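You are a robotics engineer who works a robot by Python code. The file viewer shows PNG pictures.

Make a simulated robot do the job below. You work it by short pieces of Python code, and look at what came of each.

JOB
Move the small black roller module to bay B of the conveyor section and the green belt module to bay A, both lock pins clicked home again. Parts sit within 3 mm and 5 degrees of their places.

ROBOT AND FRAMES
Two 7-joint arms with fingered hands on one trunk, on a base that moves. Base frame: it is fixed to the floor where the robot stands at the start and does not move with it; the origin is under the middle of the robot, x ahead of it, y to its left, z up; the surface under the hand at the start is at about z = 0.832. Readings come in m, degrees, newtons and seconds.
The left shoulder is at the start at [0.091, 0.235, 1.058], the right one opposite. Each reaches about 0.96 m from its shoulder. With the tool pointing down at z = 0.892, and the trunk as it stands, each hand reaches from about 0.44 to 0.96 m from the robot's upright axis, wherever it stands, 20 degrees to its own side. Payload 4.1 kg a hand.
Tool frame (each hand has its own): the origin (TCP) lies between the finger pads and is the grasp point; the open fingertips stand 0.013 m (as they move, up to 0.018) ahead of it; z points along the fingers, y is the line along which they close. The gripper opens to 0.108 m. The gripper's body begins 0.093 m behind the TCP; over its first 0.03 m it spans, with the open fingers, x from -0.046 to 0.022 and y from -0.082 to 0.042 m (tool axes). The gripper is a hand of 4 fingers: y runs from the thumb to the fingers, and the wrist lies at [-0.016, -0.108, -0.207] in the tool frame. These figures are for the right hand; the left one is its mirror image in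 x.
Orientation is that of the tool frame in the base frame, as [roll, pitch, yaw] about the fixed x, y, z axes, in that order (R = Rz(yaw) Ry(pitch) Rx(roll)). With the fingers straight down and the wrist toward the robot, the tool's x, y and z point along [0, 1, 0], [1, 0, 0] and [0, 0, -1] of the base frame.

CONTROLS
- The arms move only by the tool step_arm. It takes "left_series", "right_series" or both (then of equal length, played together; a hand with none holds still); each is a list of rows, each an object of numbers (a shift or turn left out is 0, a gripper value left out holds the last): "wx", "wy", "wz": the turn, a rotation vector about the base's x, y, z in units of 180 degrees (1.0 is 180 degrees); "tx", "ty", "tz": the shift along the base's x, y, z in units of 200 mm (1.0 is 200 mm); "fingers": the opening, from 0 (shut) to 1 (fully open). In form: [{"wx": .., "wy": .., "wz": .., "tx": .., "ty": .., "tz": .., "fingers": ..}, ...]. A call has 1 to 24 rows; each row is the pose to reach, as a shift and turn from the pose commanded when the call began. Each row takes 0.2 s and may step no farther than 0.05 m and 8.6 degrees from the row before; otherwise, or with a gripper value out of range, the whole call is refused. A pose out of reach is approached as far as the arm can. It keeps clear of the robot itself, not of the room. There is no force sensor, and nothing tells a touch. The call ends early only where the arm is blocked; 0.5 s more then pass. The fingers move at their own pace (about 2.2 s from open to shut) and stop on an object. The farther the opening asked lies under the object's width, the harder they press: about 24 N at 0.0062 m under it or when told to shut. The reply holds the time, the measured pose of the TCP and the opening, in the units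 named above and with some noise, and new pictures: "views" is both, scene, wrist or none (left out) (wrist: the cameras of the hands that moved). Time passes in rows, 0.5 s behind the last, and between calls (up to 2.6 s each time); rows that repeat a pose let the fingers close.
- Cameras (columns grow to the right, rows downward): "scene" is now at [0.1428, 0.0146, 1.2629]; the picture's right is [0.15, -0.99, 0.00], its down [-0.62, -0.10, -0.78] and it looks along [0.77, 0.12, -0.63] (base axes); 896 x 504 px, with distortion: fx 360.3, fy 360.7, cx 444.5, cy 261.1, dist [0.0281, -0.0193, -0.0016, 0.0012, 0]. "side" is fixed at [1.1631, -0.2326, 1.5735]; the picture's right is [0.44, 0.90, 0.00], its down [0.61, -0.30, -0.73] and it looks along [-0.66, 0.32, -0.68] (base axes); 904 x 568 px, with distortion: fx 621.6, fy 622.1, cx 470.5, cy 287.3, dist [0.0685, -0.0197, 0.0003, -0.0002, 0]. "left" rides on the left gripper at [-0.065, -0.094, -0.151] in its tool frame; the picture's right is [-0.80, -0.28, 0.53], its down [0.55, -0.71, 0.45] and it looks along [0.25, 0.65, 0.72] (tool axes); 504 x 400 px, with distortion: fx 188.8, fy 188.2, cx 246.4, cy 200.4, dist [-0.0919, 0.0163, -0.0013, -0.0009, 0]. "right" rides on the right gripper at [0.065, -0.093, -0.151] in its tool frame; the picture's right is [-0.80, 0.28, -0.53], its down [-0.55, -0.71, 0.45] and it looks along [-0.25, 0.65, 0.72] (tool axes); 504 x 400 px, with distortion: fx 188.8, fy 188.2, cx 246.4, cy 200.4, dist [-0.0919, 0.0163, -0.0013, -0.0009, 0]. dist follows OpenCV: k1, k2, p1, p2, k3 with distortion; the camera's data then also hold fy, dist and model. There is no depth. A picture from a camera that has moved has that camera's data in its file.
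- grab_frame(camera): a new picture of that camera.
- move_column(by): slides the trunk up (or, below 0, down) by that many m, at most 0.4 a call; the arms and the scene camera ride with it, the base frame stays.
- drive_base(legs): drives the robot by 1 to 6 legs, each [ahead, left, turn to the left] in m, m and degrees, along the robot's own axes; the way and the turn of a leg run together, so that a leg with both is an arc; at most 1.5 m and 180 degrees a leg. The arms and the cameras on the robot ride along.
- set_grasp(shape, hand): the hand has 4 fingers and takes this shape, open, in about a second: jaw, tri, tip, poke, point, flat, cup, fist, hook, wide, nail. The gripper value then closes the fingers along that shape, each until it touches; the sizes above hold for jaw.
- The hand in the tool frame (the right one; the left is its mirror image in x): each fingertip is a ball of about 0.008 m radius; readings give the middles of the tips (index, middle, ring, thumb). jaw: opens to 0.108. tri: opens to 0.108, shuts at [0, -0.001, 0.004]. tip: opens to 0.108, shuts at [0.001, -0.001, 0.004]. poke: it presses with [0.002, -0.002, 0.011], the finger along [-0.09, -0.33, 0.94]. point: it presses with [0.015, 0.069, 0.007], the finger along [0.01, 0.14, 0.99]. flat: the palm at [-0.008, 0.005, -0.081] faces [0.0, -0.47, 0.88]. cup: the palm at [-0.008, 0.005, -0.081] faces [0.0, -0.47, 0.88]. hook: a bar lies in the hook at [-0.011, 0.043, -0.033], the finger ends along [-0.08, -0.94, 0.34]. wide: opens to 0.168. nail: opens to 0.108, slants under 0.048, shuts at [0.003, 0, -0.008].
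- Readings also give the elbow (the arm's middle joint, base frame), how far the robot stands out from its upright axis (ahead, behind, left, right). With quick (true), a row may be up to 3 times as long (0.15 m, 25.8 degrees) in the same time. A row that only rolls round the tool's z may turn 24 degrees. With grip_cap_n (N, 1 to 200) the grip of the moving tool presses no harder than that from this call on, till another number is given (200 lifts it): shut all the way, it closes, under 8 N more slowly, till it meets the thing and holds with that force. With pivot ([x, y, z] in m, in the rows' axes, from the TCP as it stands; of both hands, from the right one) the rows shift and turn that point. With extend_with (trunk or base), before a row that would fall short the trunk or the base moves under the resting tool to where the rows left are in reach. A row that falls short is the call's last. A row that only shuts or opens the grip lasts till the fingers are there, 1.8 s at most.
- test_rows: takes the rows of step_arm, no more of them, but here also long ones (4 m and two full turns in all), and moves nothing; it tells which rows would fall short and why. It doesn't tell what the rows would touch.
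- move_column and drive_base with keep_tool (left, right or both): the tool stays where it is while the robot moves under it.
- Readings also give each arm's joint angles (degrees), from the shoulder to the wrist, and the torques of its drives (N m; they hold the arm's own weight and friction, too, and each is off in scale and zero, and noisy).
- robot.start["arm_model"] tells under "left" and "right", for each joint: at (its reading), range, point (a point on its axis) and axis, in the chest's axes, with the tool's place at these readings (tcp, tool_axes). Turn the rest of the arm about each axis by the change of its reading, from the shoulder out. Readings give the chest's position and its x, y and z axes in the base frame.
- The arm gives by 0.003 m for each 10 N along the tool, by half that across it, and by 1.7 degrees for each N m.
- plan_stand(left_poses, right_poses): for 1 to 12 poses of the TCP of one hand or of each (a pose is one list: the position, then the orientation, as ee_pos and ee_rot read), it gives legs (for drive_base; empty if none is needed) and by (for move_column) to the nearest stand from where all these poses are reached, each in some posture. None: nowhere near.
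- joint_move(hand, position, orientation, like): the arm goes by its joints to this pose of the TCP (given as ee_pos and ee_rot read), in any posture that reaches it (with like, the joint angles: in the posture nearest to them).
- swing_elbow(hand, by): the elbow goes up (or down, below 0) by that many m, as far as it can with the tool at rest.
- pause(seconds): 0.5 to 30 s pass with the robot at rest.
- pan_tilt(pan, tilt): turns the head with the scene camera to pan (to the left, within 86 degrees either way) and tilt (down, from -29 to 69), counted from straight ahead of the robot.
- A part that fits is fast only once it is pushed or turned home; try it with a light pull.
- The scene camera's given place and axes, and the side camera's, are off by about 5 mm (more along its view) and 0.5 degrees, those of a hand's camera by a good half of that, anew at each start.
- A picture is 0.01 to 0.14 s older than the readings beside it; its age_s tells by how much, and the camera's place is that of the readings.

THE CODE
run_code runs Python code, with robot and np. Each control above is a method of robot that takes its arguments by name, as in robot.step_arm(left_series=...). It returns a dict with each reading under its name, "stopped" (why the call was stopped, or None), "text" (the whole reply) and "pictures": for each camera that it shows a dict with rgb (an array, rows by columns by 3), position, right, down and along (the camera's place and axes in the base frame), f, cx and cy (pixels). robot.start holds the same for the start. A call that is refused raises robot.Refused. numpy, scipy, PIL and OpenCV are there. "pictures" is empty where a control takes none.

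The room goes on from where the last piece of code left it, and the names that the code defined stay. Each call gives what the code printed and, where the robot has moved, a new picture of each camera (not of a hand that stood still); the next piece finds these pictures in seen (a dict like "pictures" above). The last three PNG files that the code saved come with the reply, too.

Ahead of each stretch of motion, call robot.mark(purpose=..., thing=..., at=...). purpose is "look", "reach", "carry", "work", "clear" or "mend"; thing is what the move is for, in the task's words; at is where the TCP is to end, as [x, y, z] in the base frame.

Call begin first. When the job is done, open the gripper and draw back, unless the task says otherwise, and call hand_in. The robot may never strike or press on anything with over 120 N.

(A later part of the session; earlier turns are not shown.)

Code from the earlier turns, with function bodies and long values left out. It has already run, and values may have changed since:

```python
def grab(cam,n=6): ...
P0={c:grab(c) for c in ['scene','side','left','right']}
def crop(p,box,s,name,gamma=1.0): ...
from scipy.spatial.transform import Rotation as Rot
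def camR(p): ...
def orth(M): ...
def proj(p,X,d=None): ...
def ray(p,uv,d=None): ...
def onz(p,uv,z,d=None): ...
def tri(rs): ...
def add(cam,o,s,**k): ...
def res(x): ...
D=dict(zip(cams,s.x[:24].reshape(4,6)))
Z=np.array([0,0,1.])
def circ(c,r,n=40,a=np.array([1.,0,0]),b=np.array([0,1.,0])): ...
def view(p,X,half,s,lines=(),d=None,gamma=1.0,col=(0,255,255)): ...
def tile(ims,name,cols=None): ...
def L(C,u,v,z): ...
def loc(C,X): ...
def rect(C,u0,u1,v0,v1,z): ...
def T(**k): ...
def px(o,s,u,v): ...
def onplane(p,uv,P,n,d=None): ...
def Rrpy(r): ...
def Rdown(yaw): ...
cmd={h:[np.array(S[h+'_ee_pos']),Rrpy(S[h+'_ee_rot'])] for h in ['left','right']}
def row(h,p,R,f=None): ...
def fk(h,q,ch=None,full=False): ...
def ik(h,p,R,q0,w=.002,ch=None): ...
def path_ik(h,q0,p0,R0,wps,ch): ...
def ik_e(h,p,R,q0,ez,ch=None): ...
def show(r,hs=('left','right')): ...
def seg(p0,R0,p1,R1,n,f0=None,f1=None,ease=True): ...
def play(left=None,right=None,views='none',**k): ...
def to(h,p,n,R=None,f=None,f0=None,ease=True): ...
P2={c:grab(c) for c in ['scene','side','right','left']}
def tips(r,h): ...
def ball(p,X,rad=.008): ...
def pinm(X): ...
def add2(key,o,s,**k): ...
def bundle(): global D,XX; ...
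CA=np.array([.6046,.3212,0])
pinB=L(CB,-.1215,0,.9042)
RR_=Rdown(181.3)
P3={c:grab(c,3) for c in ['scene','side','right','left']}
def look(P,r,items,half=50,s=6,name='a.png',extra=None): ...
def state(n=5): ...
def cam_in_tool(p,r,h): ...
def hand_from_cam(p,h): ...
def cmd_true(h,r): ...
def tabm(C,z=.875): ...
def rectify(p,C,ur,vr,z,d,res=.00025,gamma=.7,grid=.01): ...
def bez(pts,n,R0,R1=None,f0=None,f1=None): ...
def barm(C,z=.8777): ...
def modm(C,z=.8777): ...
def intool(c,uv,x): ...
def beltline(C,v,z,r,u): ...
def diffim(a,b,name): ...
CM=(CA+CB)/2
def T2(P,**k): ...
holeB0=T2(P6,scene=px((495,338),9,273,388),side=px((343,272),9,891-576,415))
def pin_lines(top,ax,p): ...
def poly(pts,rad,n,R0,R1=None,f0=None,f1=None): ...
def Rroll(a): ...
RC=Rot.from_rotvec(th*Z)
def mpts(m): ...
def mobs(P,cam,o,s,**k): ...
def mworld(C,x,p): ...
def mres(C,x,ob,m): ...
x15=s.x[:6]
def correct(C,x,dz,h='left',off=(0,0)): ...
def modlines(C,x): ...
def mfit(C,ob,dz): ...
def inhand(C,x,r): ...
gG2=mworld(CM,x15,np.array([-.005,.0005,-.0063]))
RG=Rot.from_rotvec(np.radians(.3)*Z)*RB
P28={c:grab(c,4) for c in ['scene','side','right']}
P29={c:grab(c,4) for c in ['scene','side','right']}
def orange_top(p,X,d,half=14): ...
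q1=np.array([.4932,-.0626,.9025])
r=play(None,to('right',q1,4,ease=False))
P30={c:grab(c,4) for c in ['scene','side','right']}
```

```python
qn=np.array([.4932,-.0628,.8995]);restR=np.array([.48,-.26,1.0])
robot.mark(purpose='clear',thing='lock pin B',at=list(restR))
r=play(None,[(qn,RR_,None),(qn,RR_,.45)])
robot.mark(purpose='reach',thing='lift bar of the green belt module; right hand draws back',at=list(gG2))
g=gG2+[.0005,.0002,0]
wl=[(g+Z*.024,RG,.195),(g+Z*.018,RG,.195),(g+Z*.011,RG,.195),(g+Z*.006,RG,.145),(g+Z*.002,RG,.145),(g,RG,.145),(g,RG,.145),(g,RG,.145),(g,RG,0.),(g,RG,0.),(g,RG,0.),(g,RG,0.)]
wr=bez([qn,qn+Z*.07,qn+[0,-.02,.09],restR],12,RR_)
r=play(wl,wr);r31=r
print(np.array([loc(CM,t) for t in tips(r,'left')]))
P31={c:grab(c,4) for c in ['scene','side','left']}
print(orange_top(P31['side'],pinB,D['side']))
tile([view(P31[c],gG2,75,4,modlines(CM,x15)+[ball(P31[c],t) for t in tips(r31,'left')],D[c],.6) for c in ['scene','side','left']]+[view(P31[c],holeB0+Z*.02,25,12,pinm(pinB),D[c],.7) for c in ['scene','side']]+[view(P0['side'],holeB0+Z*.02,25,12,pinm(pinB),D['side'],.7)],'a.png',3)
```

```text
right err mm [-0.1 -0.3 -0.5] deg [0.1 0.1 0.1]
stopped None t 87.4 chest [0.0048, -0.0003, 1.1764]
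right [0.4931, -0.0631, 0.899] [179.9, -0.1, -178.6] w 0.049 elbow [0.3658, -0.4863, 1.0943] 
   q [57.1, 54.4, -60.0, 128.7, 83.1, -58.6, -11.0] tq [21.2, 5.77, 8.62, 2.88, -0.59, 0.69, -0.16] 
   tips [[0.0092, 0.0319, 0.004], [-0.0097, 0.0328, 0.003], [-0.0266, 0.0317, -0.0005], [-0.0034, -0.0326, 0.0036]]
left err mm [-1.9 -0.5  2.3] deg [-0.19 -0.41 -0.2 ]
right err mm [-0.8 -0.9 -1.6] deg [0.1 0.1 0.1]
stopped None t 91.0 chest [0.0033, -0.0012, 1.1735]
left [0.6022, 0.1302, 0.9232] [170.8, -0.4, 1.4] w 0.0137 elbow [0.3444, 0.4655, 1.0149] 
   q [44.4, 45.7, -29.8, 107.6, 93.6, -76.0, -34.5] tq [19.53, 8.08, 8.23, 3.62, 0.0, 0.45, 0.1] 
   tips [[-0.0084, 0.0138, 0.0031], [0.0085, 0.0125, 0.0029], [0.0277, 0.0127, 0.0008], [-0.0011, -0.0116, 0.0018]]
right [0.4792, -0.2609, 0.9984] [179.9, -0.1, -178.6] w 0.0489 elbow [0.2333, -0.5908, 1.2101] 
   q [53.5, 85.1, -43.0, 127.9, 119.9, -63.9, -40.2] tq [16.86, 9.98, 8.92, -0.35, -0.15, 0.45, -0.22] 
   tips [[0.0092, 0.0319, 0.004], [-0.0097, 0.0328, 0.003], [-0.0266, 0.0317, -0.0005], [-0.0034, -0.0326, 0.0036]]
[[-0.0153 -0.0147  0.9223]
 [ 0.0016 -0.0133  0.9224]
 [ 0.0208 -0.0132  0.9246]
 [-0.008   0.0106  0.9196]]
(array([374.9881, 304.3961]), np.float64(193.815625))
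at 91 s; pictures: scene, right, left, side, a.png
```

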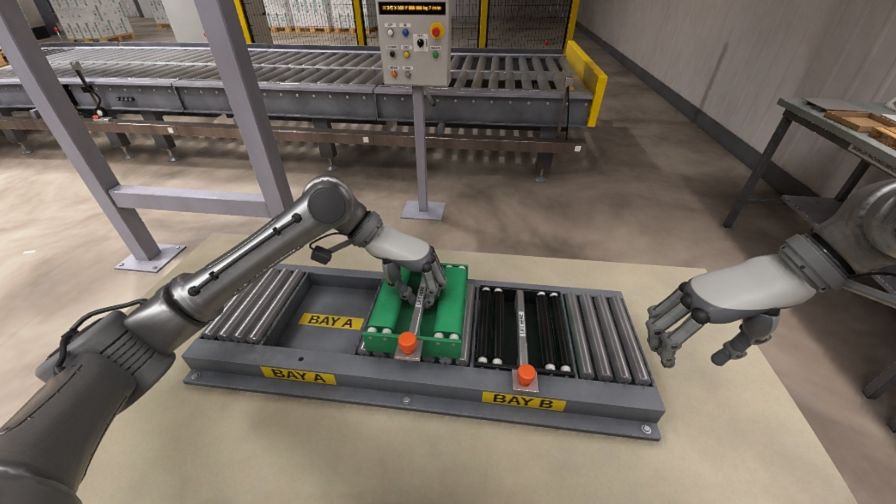

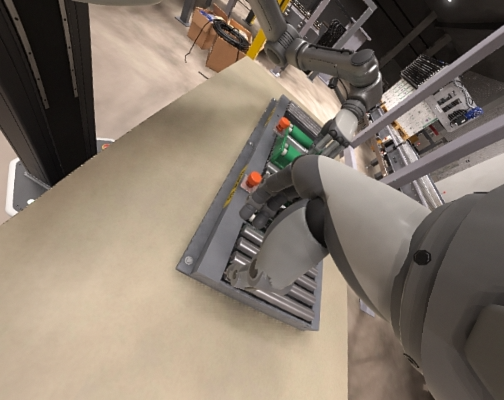

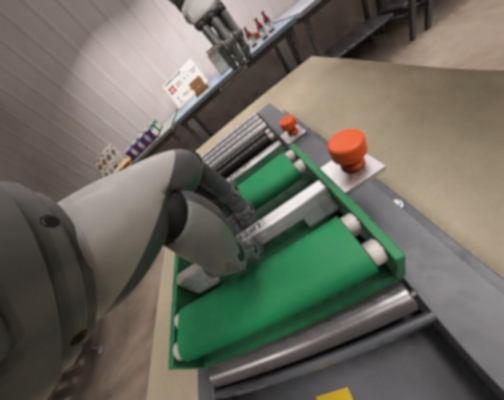

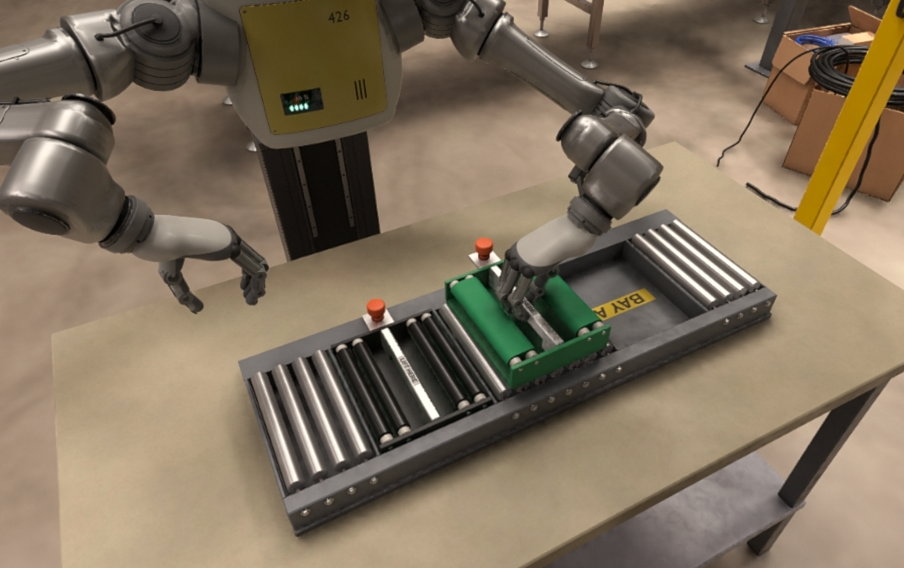

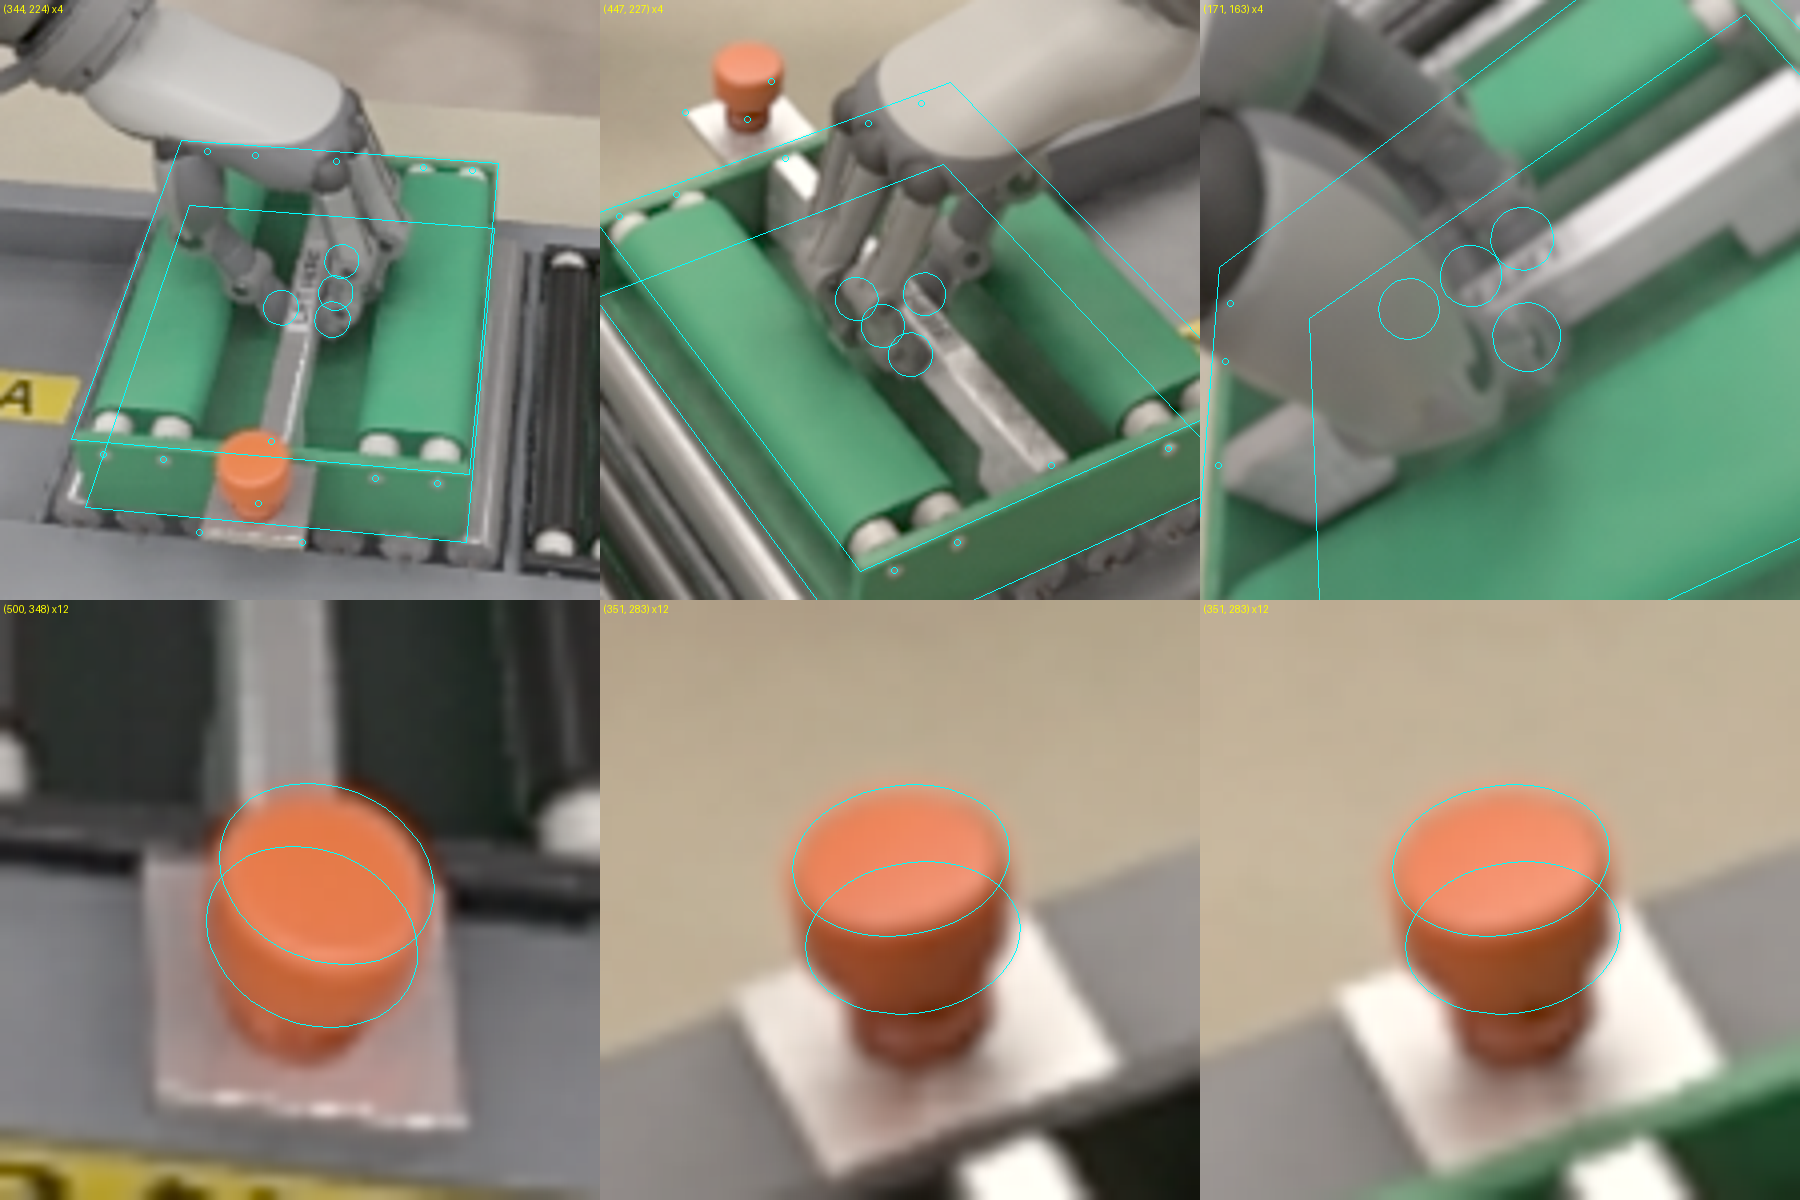

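```python
robot.mark(purpose='carry',thing='green belt module to bay A',at=list(L(CA,-.005,0,.874)))
p0=cmd['left'][0].copy()
R1=Rot.from_rotvec(np.radians(.3-2.0)*Z)*Rroll(6)
pA=L(CA,-.0055,0,.8745+.047)
w1=seg(p0,RG,p0+Z*.018,RG,4,ease=False)
w2=poly([p0+Z*.018,np.r_[p0[:2],.95],np.r_[pA[:2],.95],pA],.025,13,RG,R1)
r=play(w1+w2);r32=r
P32={c:grab(c,5) for c in ['scene','side','left']}
xg=np.r_[0,0,.047,0,0,0]
tile([view(P32['scene'],(315,305),(70,70),8,modlines(CA,xg),D['scene'],gamma=.6)],'a.png')
tile([view(P32['side'],(630,270),(95,75),6,modlines(CA,xg),D['side'],gamma=.6)],'b.png')
tile([view(P32['left'],(295,245),(125,125),4,modlines(CA,xg),D['left'],gamma=.6)],'c.png')
```

```text
left err mm [ 1.  -0.3  1.3] deg [-0.  -0.2  0. ]
stopped None t 94.9 chest [0.0057, 0.0008, 1.1721]
left [0.6001, 0.3208, 0.9228] [174.0, -0.2, -0.4] w 0.0119 elbow [0.2849, 0.5357, 1.0465] 
   q [37.8, 59.0, -19.4, 97.4, 106.4, -87.1, -55.3] tq [24.89, 16.43, 14.31, 4.76, 0.79, 1.02, 0.25] 
   tips [[-0.0082, 0.0123, 0.0041], [0.0098, 0.0135, 0.0033], [0.0277, 0.0122, 0.0006], [-0.0011, -0.0116, 0.0018]]
at 95 s; pictures: scene, left, side, a.png, b.png, c.png
```

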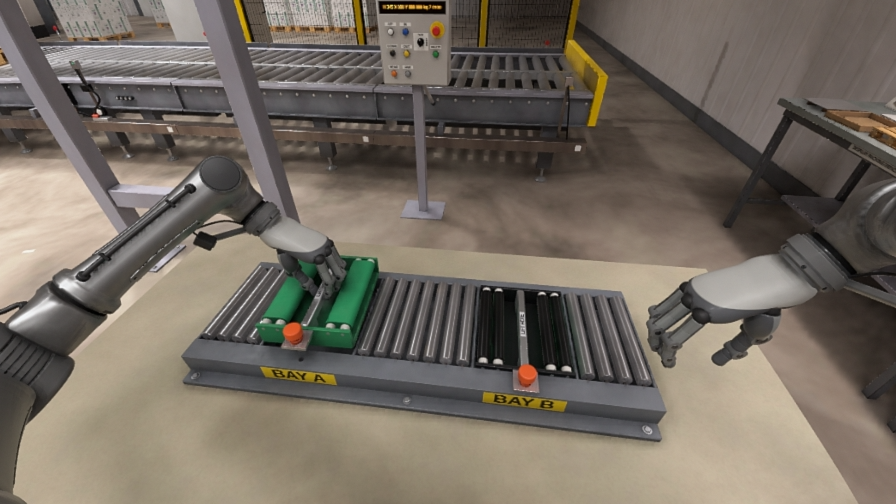

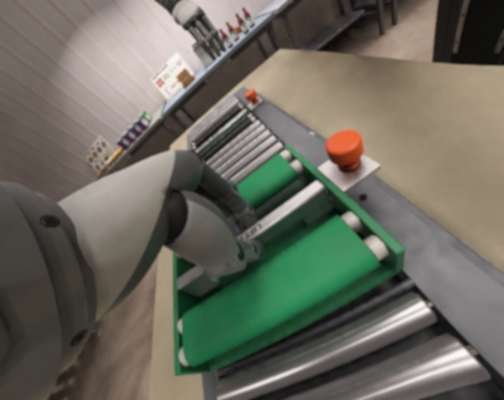

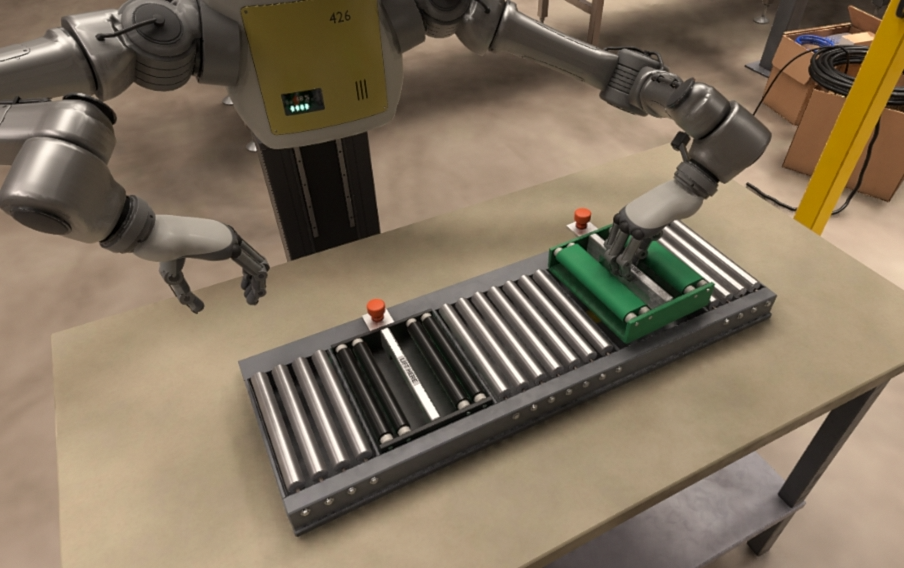

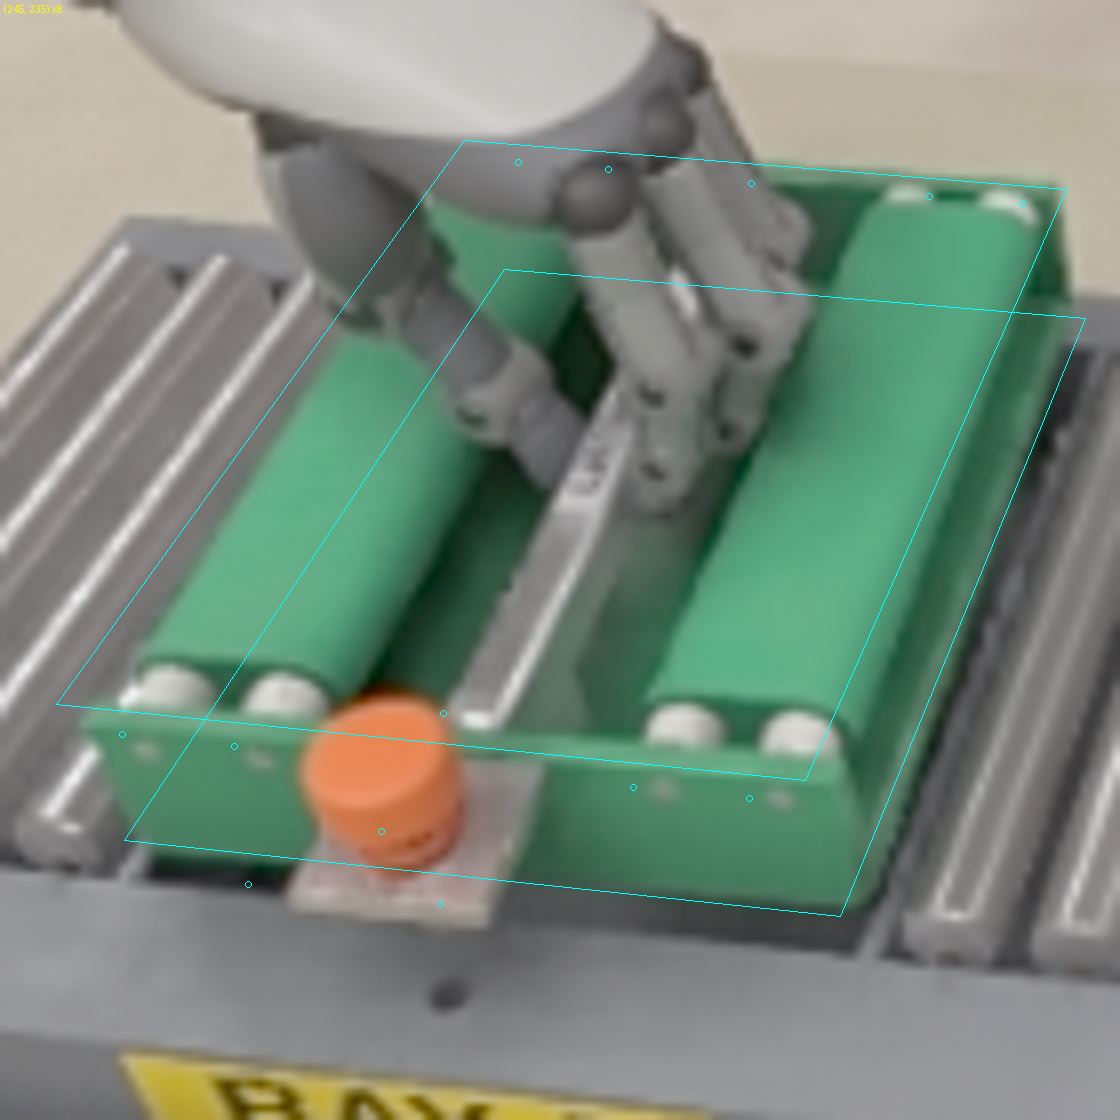

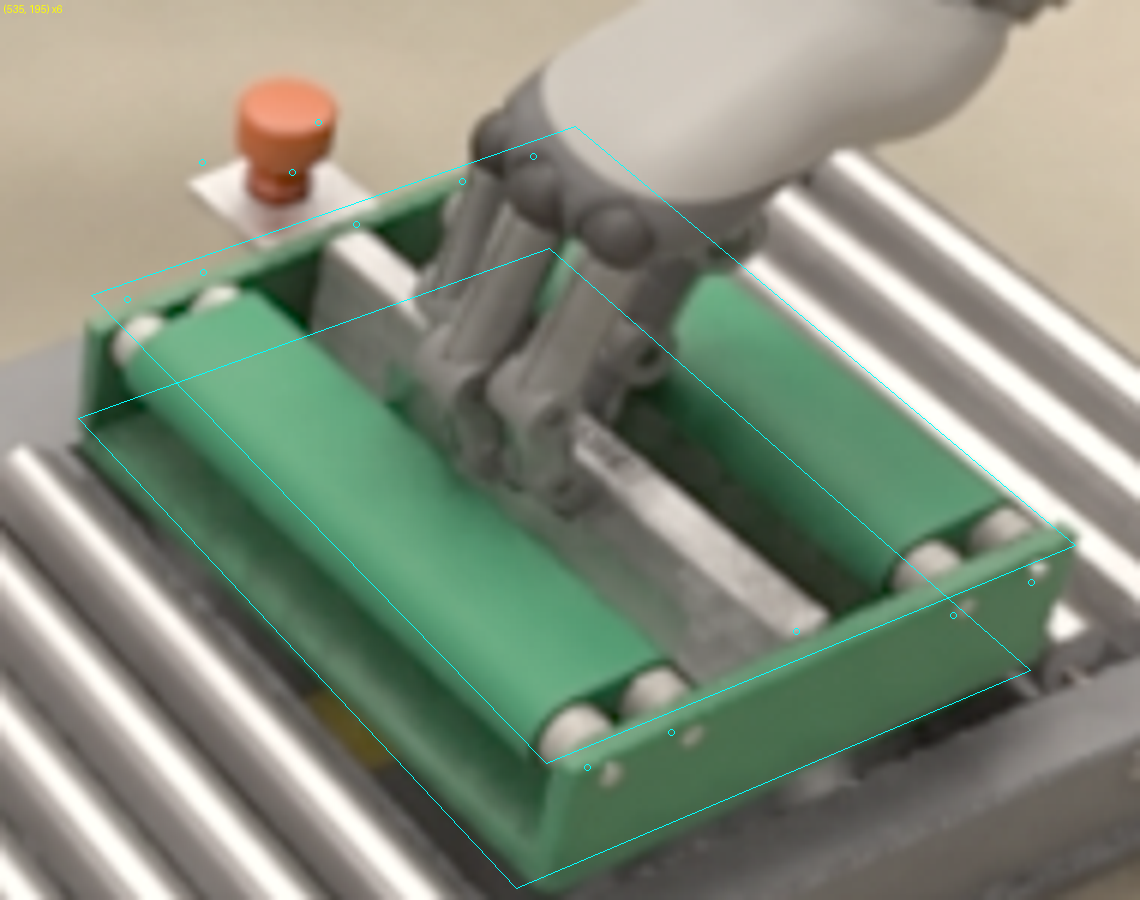

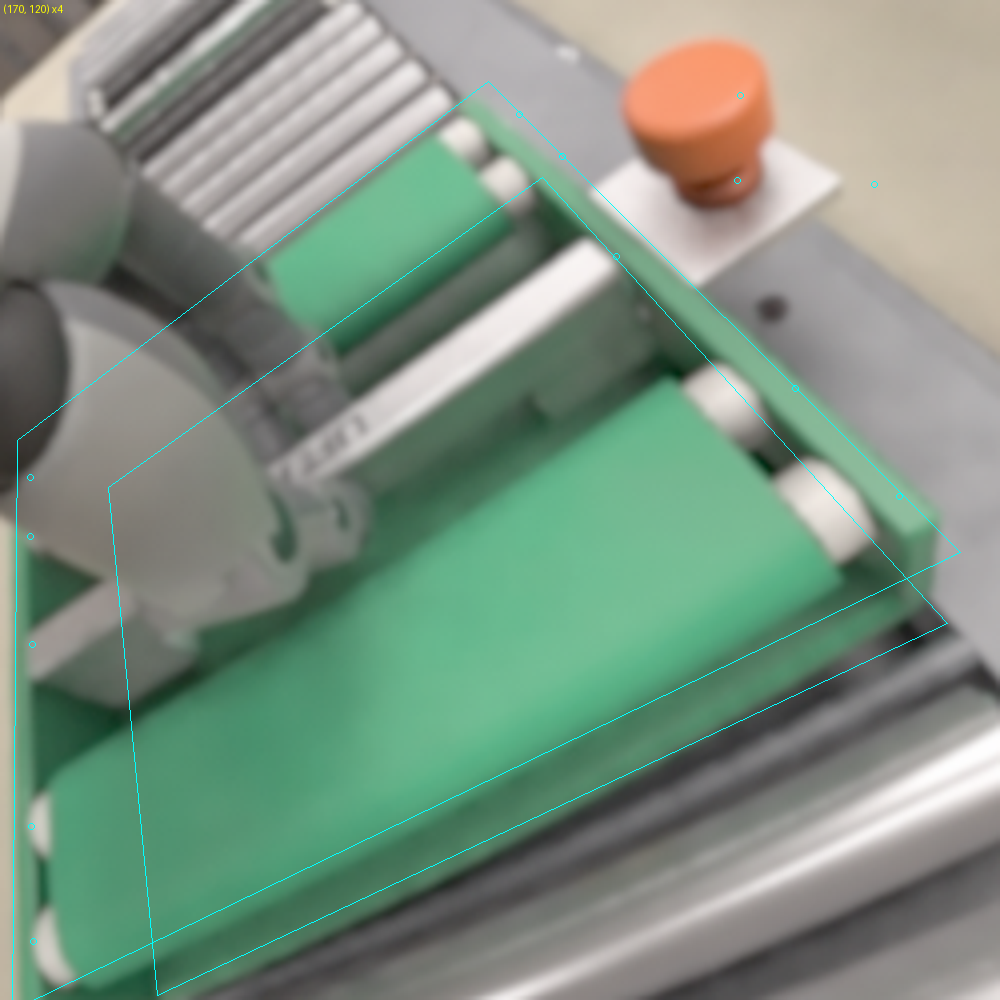

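```python
ob32=mobs(P32,'scene',(245,235),8,n1=(146,750),n2=(260,759),n3=(665,789),n4=(779,798),tl=(289,901),tr=(488,912),bn=(477,718))+mobs(P32,'side',(535,195),6,f4=(610,773),f3=(692,736),f2=(966,605),f1=(1039,570),tr=(187,183),bn=(348,236),bf=(812,622))+mobs(P32,'left',(170,120),4,tl=(843,182),bn=(601,250))
x32=mfit(CA,ob32,.047)
print(inhand(CM,x15,r31),inhand(CA,x32,r32),sep='\n')
print('rail hole A now',loc(CA,onz(P32['scene'],px((245,235),8,447,995),.869,D['scene'])),loc(CA,onz(P32['left'],px((170,120),4,771,309),.869,D['left'])))
for a in (1,-1):
    for b in (1,-1): print(loc(CA,mworld(CA,x32,np.array([a*.0995,b*.082,-.0445]))))
print(hand_from_cam(P32['left'],'left')[0],cmd['left'][0])
tile([rectify(P31[c],CA,(-.14,.12),(-.11,.11),.869,D[c],res=.0003,gamma=.6)[0] for c in ['scene','side']],'a.png')
```

```text
pose mm [ 1.3867 -0.9263 46.0477] deg [ 0.6553 -1.1996  2.4469] maxres px 0.9470798665018378
(array([-6.4236,  0.3099, -4.0077]), array([170.5211,  -0.452 ,  -1.0736]))
(array([-5.8812,  0.8698, -0.833 ]), array([173.2843,   0.9645,  -4.1518]))
rail hole A now [-0.122  -0.0003  0.869 ] [-0.1215 -0.0012  0.869 ]
[0.0982 0.0858 0.8823]
[ 0.1052 -0.0781  0.8805]
[-0.1006  0.0773  0.8781]
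[-0.0936 -0.0866  0.8763]
[0.5988 0.3217 0.9218] [0.5991 0.3211 0.9215]
at 95 s; pictures: a.png
```

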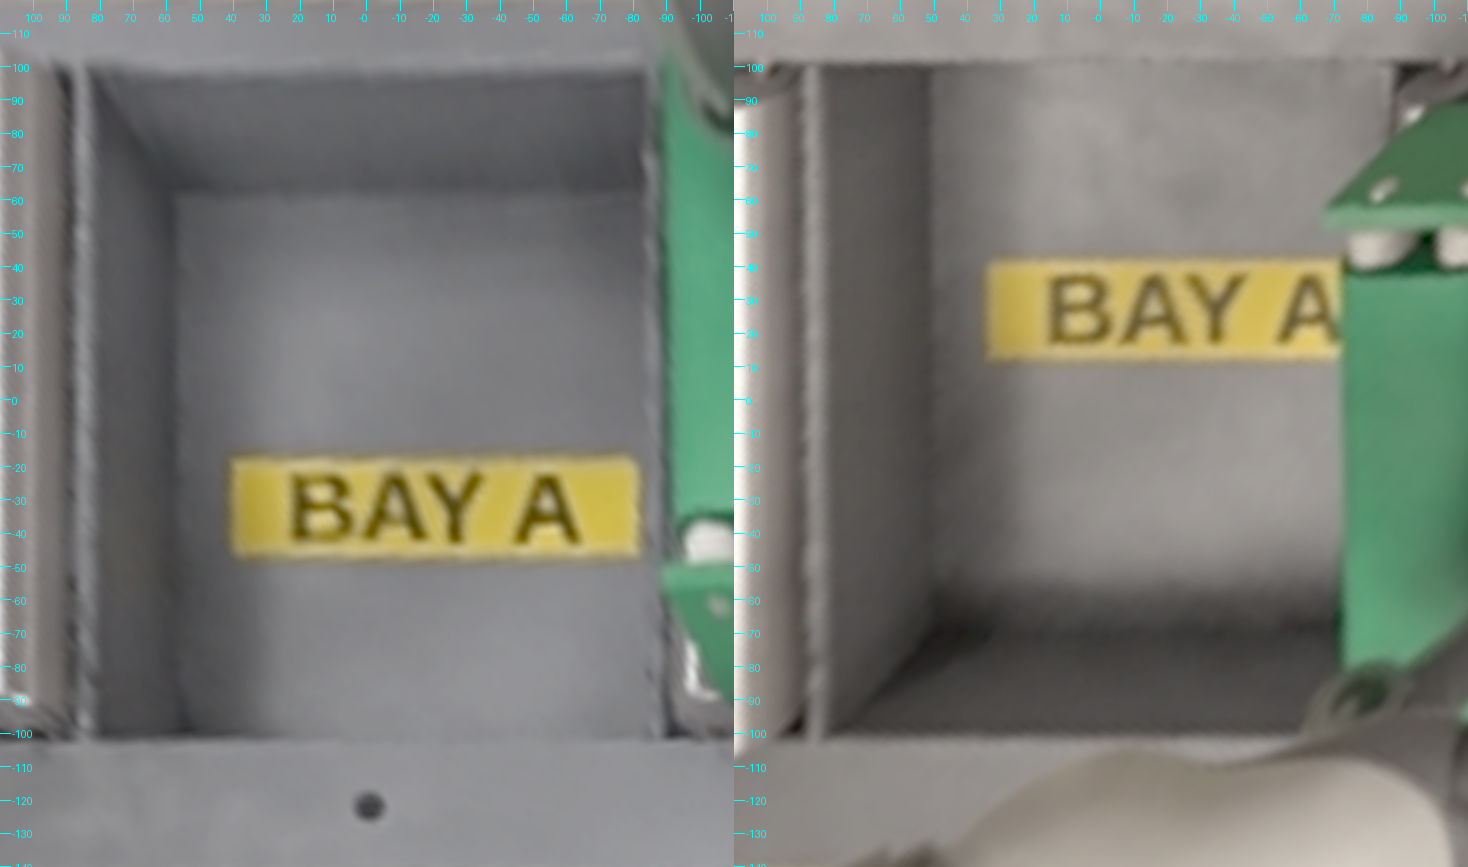

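```python
xx=x32.copy();xx[5]+=np.radians(.3);xx[3]-=np.radians(.3)
p1,R1=correct(CA,xx,.0425,off=(-.0002,-.0005));print(p1,R1.as_euler('xyz',degrees=True))
wl=to('left',p1,3,R1)+seg(p1,R1,p1-Z*.0155,R1,4,ease=False)
r=play(wl);r33=r
P33={c:grab(c,4) for c in ['scene','side','left']}
xg=np.r_[0,0,.026,0,0,0]
tile([view(P33['scene'],(318,312),(70,70),6,modlines(CA,xg),D['scene'],gamma=.6),view(P33['side'],(630,275),(105,105),4,modlines(CA,xg),D['side'],gamma=.6)],'a.png')
tile([view(P33['left'],(295,245),(125,125),4,modlines(CA,xg),D['left'],gamma=.6)],'c.png')
```

```text
[0.5975 0.3218 0.9181] [173.5808   1.1787  -3.1513]
left err mm [ 1.1 -0.8 -0.7] deg [-0.17  0.23  0.36]
stopped None t 96.8 chest [0.006, 0.0007, 1.1721]
left [0.5986, 0.321, 0.9019] [173.4, 1.4, -2.8] w 0.0118 elbow [0.2921, 0.5318, 1.0371] 
   q [38.0, 57.4, -20.5, 94.3, 106.7, -89.0, -58.7] tq [23.78, 16.01, 13.4, 5.47, 1.4, 0.45, 0.26] 
   tips [[-0.0082, 0.0123, 0.0041], [0.0098, 0.0135, 0.0033], [0.0277, 0.0122, 0.0006], [-0.0011, -0.0116, 0.0018]]
at 97 s; pictures: scene, left, side, a.png, c.png
```

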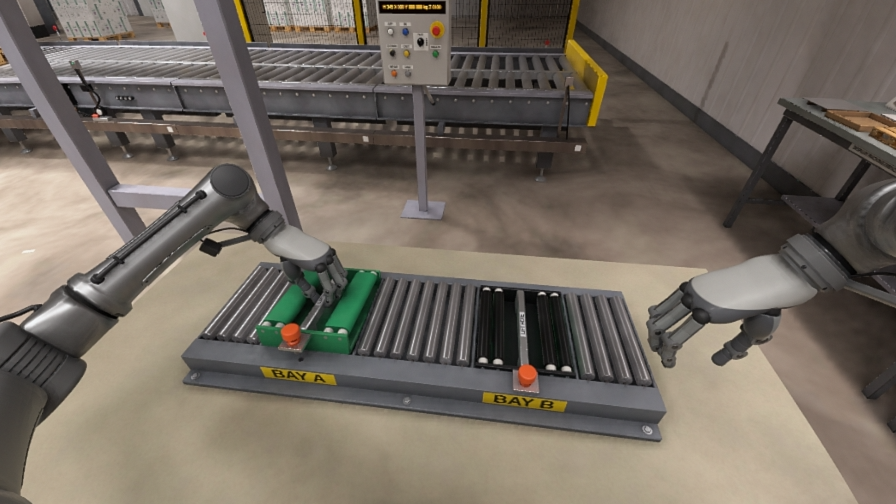

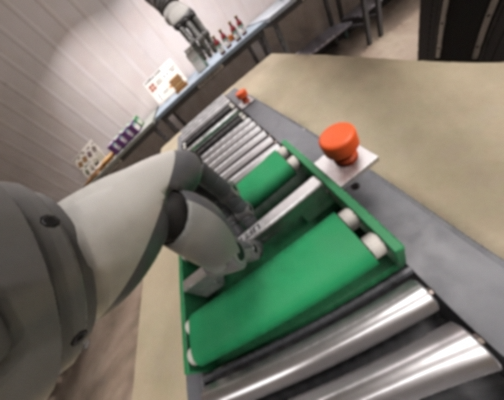

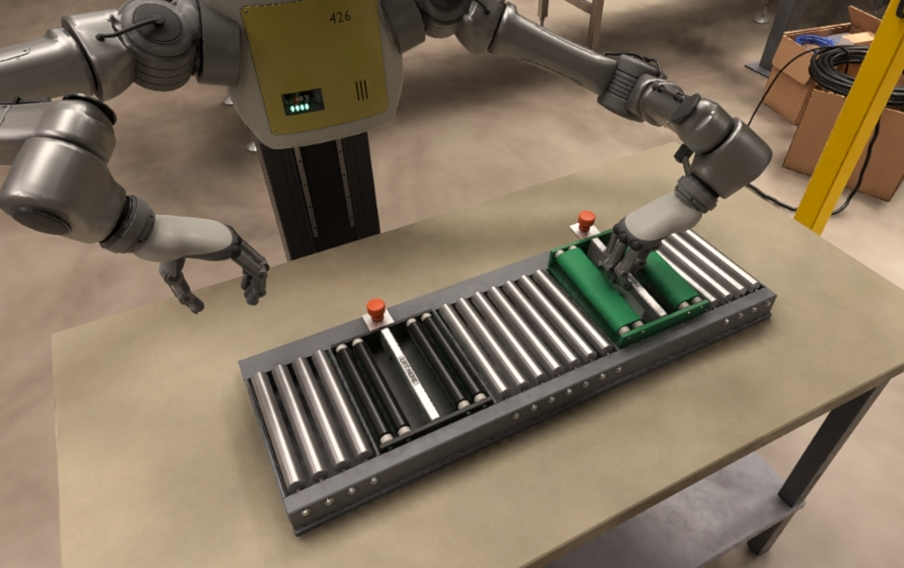

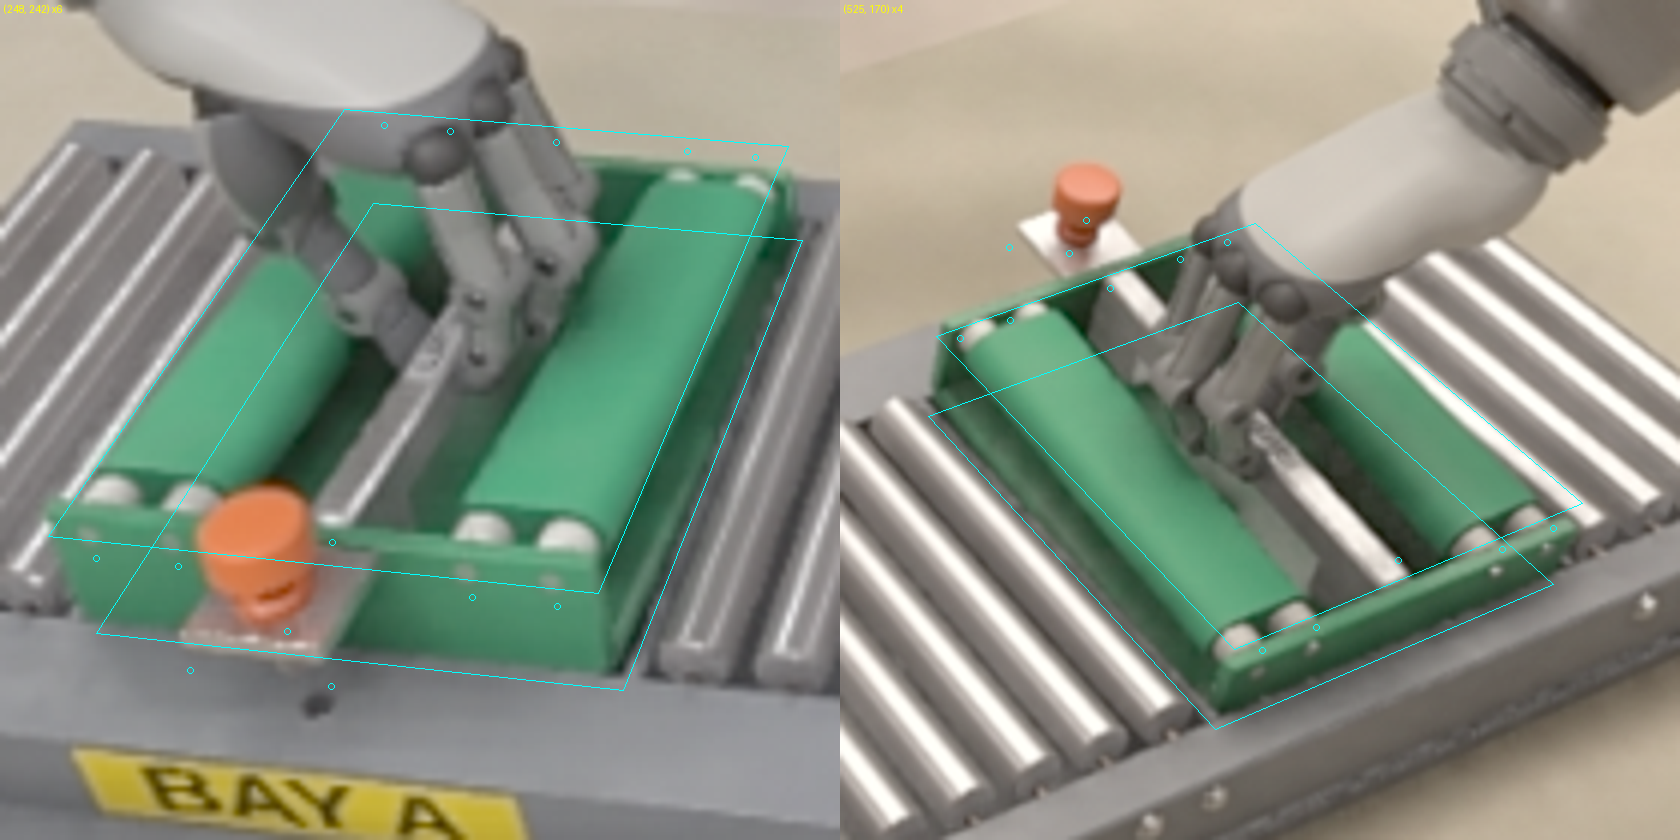

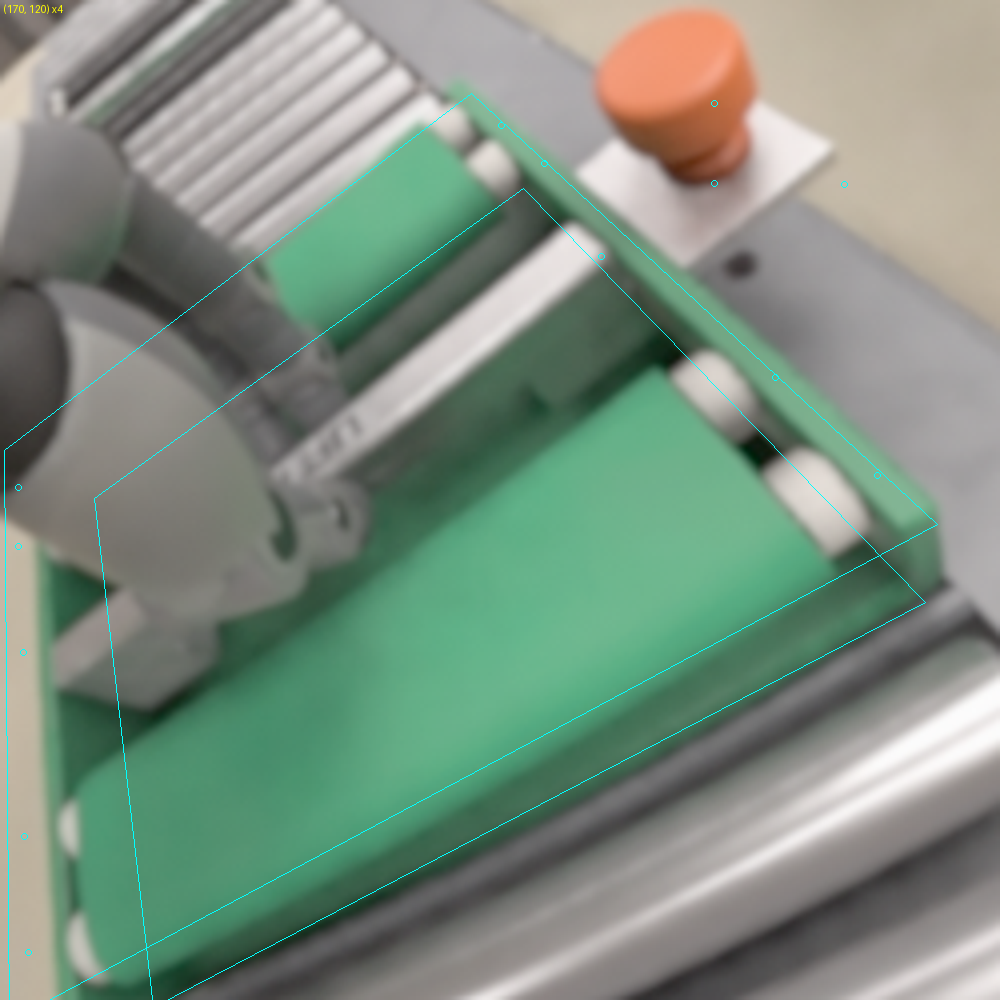

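```python
tile([view(P33['scene'],(318,312),(70,60),9,[],gamma=.6)],'a.png')
tile([view(P33['side'],(630,278),(95,75),7,[],gamma=.6)],'b.png')
```

```text
at 97 s; pictures: a.png, b.png
```

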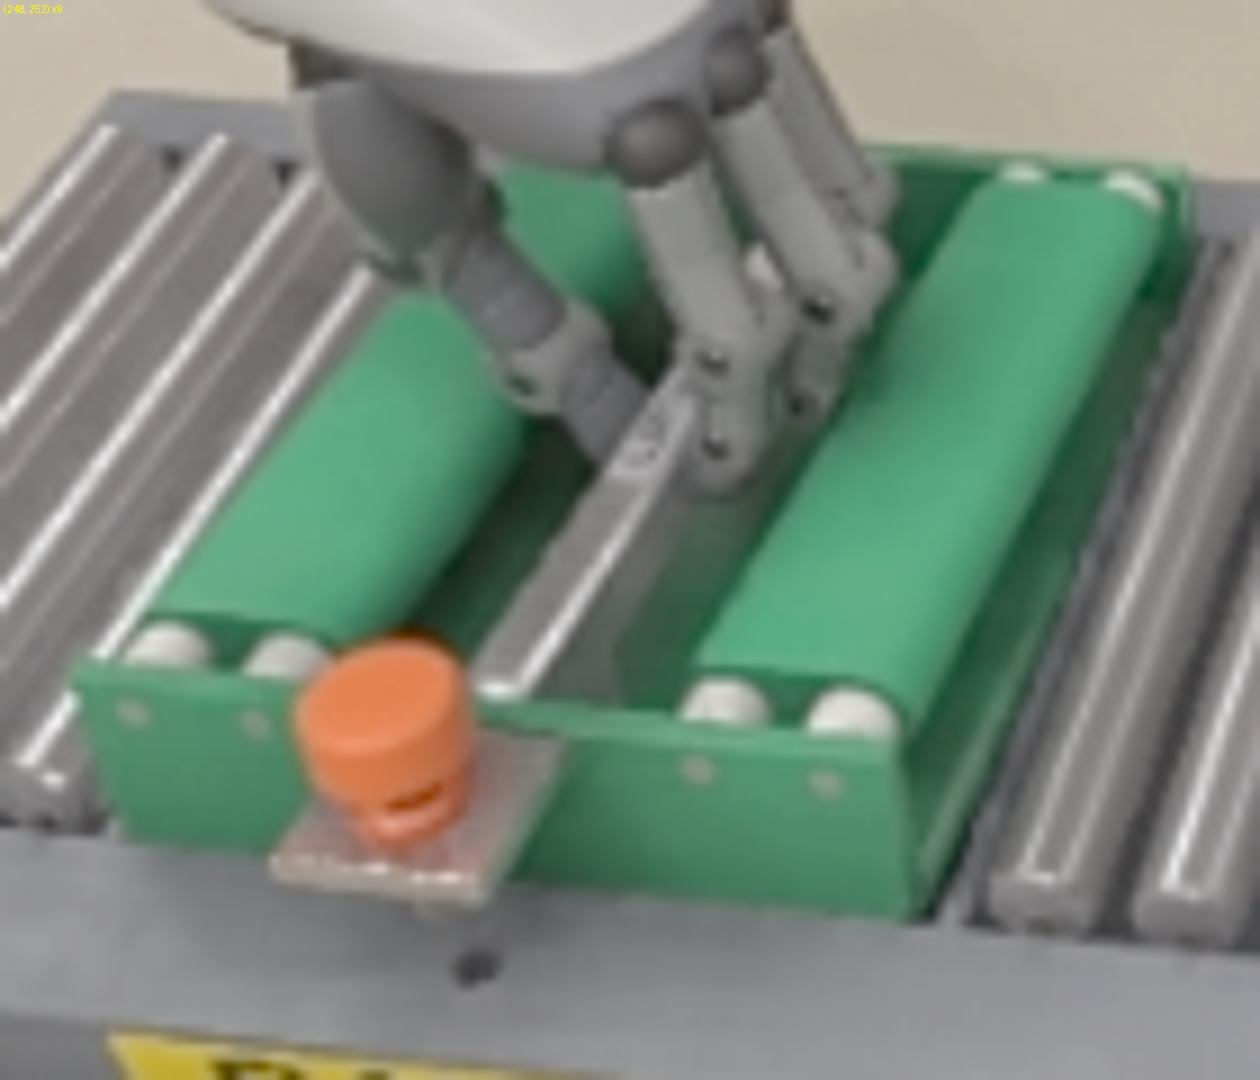

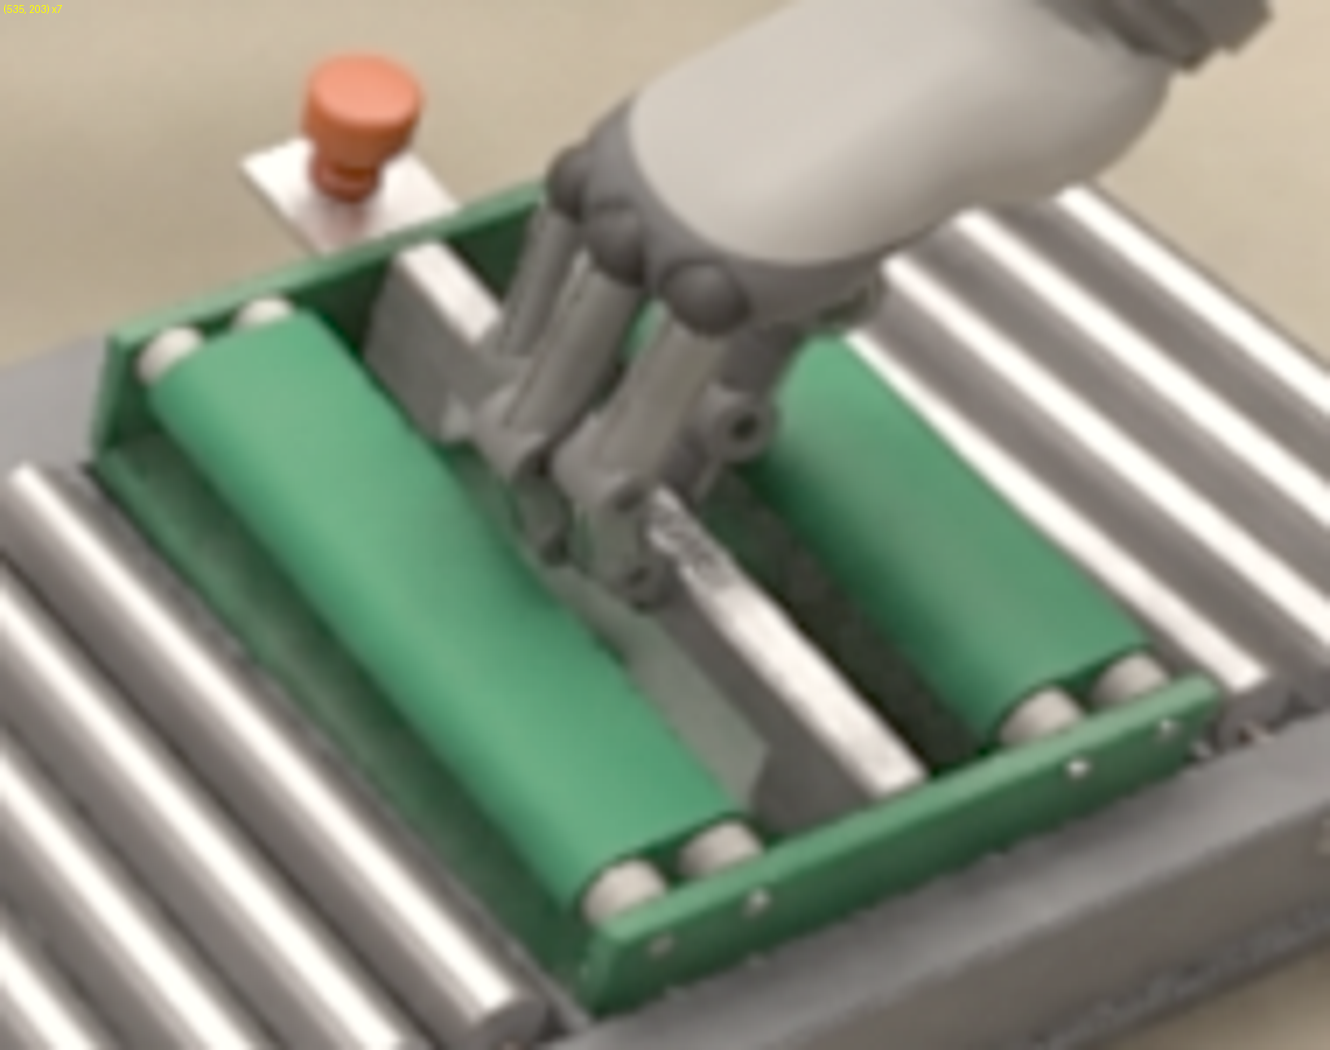

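```python
ob33=mobs(P33,'scene',(248,252),9,n1=(133,713),n2=(255,723),n3=(697,769),n4=(825,783),tl=(272,862),tr=(484,884),bn=(501,689))+mobs(P33,'side',(535,203),7,f4=(660,944),f3=(756,901),f2=(1078,767),f1=(1167,728),tr=(240,163),bn=(417,250),bf=(900,784))+mobs(P33,'left',(170,120),4,tl=(836,147),bn=(588,236))
x33=mfit(CA,ob33,.03)
print(inhand(CA,x33,r33))
for z in (-.0445,0):
  for a in (1,-1):
    for b in (1,-1): print(z,loc(CA,mworld(CA,x33,np.array([a*.0995,b*.082,z]))))
print('rail hole A now',loc(CA,onz(P33['scene'],px((248,252),9,476,967),.869,D['scene'])),loc(CA,onz(P33['left'],px((170,120),4,739,265),.869,D['left'])))
Rm=RC*Rot.from_rotvec(x33[3:]);print(Rm.inv().apply(tips(r33,'left')-mworld(CA,x33,np.zeros(3)))*1000)
tile([view(P33['scene'],(318,312),(70,60),6,modlines(CA,x33)+[rect(CA,-.101,.101,-.084,.083,.869)],D['scene'],gamma=.6),view(P33['side'],(630,278),(95,75),5,modlines(CA,x33)+[rect(CA,-.101,.101,-.084,.083,.869)],D['side'],gamma=.6)],'a.png')
```

```text
pose mm [ 1.2596  0.2105 25.288 ] deg [-0.154   5.7245 -0.0803] maxres px 1.2560295413372273
(array([-7.1174, -0.2805, -1.8077]), array([173.9596,  -4.2992,  -4.0338]))
-0.0445 [0.0959 0.0819 0.8486]
-0.0445 [ 0.0957 -0.0821  0.849 ]
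-0.0445 [-0.1021  0.0822  0.8684]
-0.0445 [-0.1023 -0.0818  0.8689]
0 [0.1004 0.0821 0.8928]
0 [ 0.1002 -0.0819  0.8933]
0 [-0.0976  0.0824  0.9127]
0 [-0.0978 -0.0816  0.9131]
rail hole A now [-0.122  -0.0004  0.869 ] [-0.1222 -0.0005  0.869 ]
[[-15.9567 -12.3517  -5.1975]
 [  1.8012 -14.7159  -2.9289]
 [ 19.527  -14.3851   0.954 ]
 [ -7.1883  11.0989  -4.8924]]
at 97 s; pictures: a.png
```

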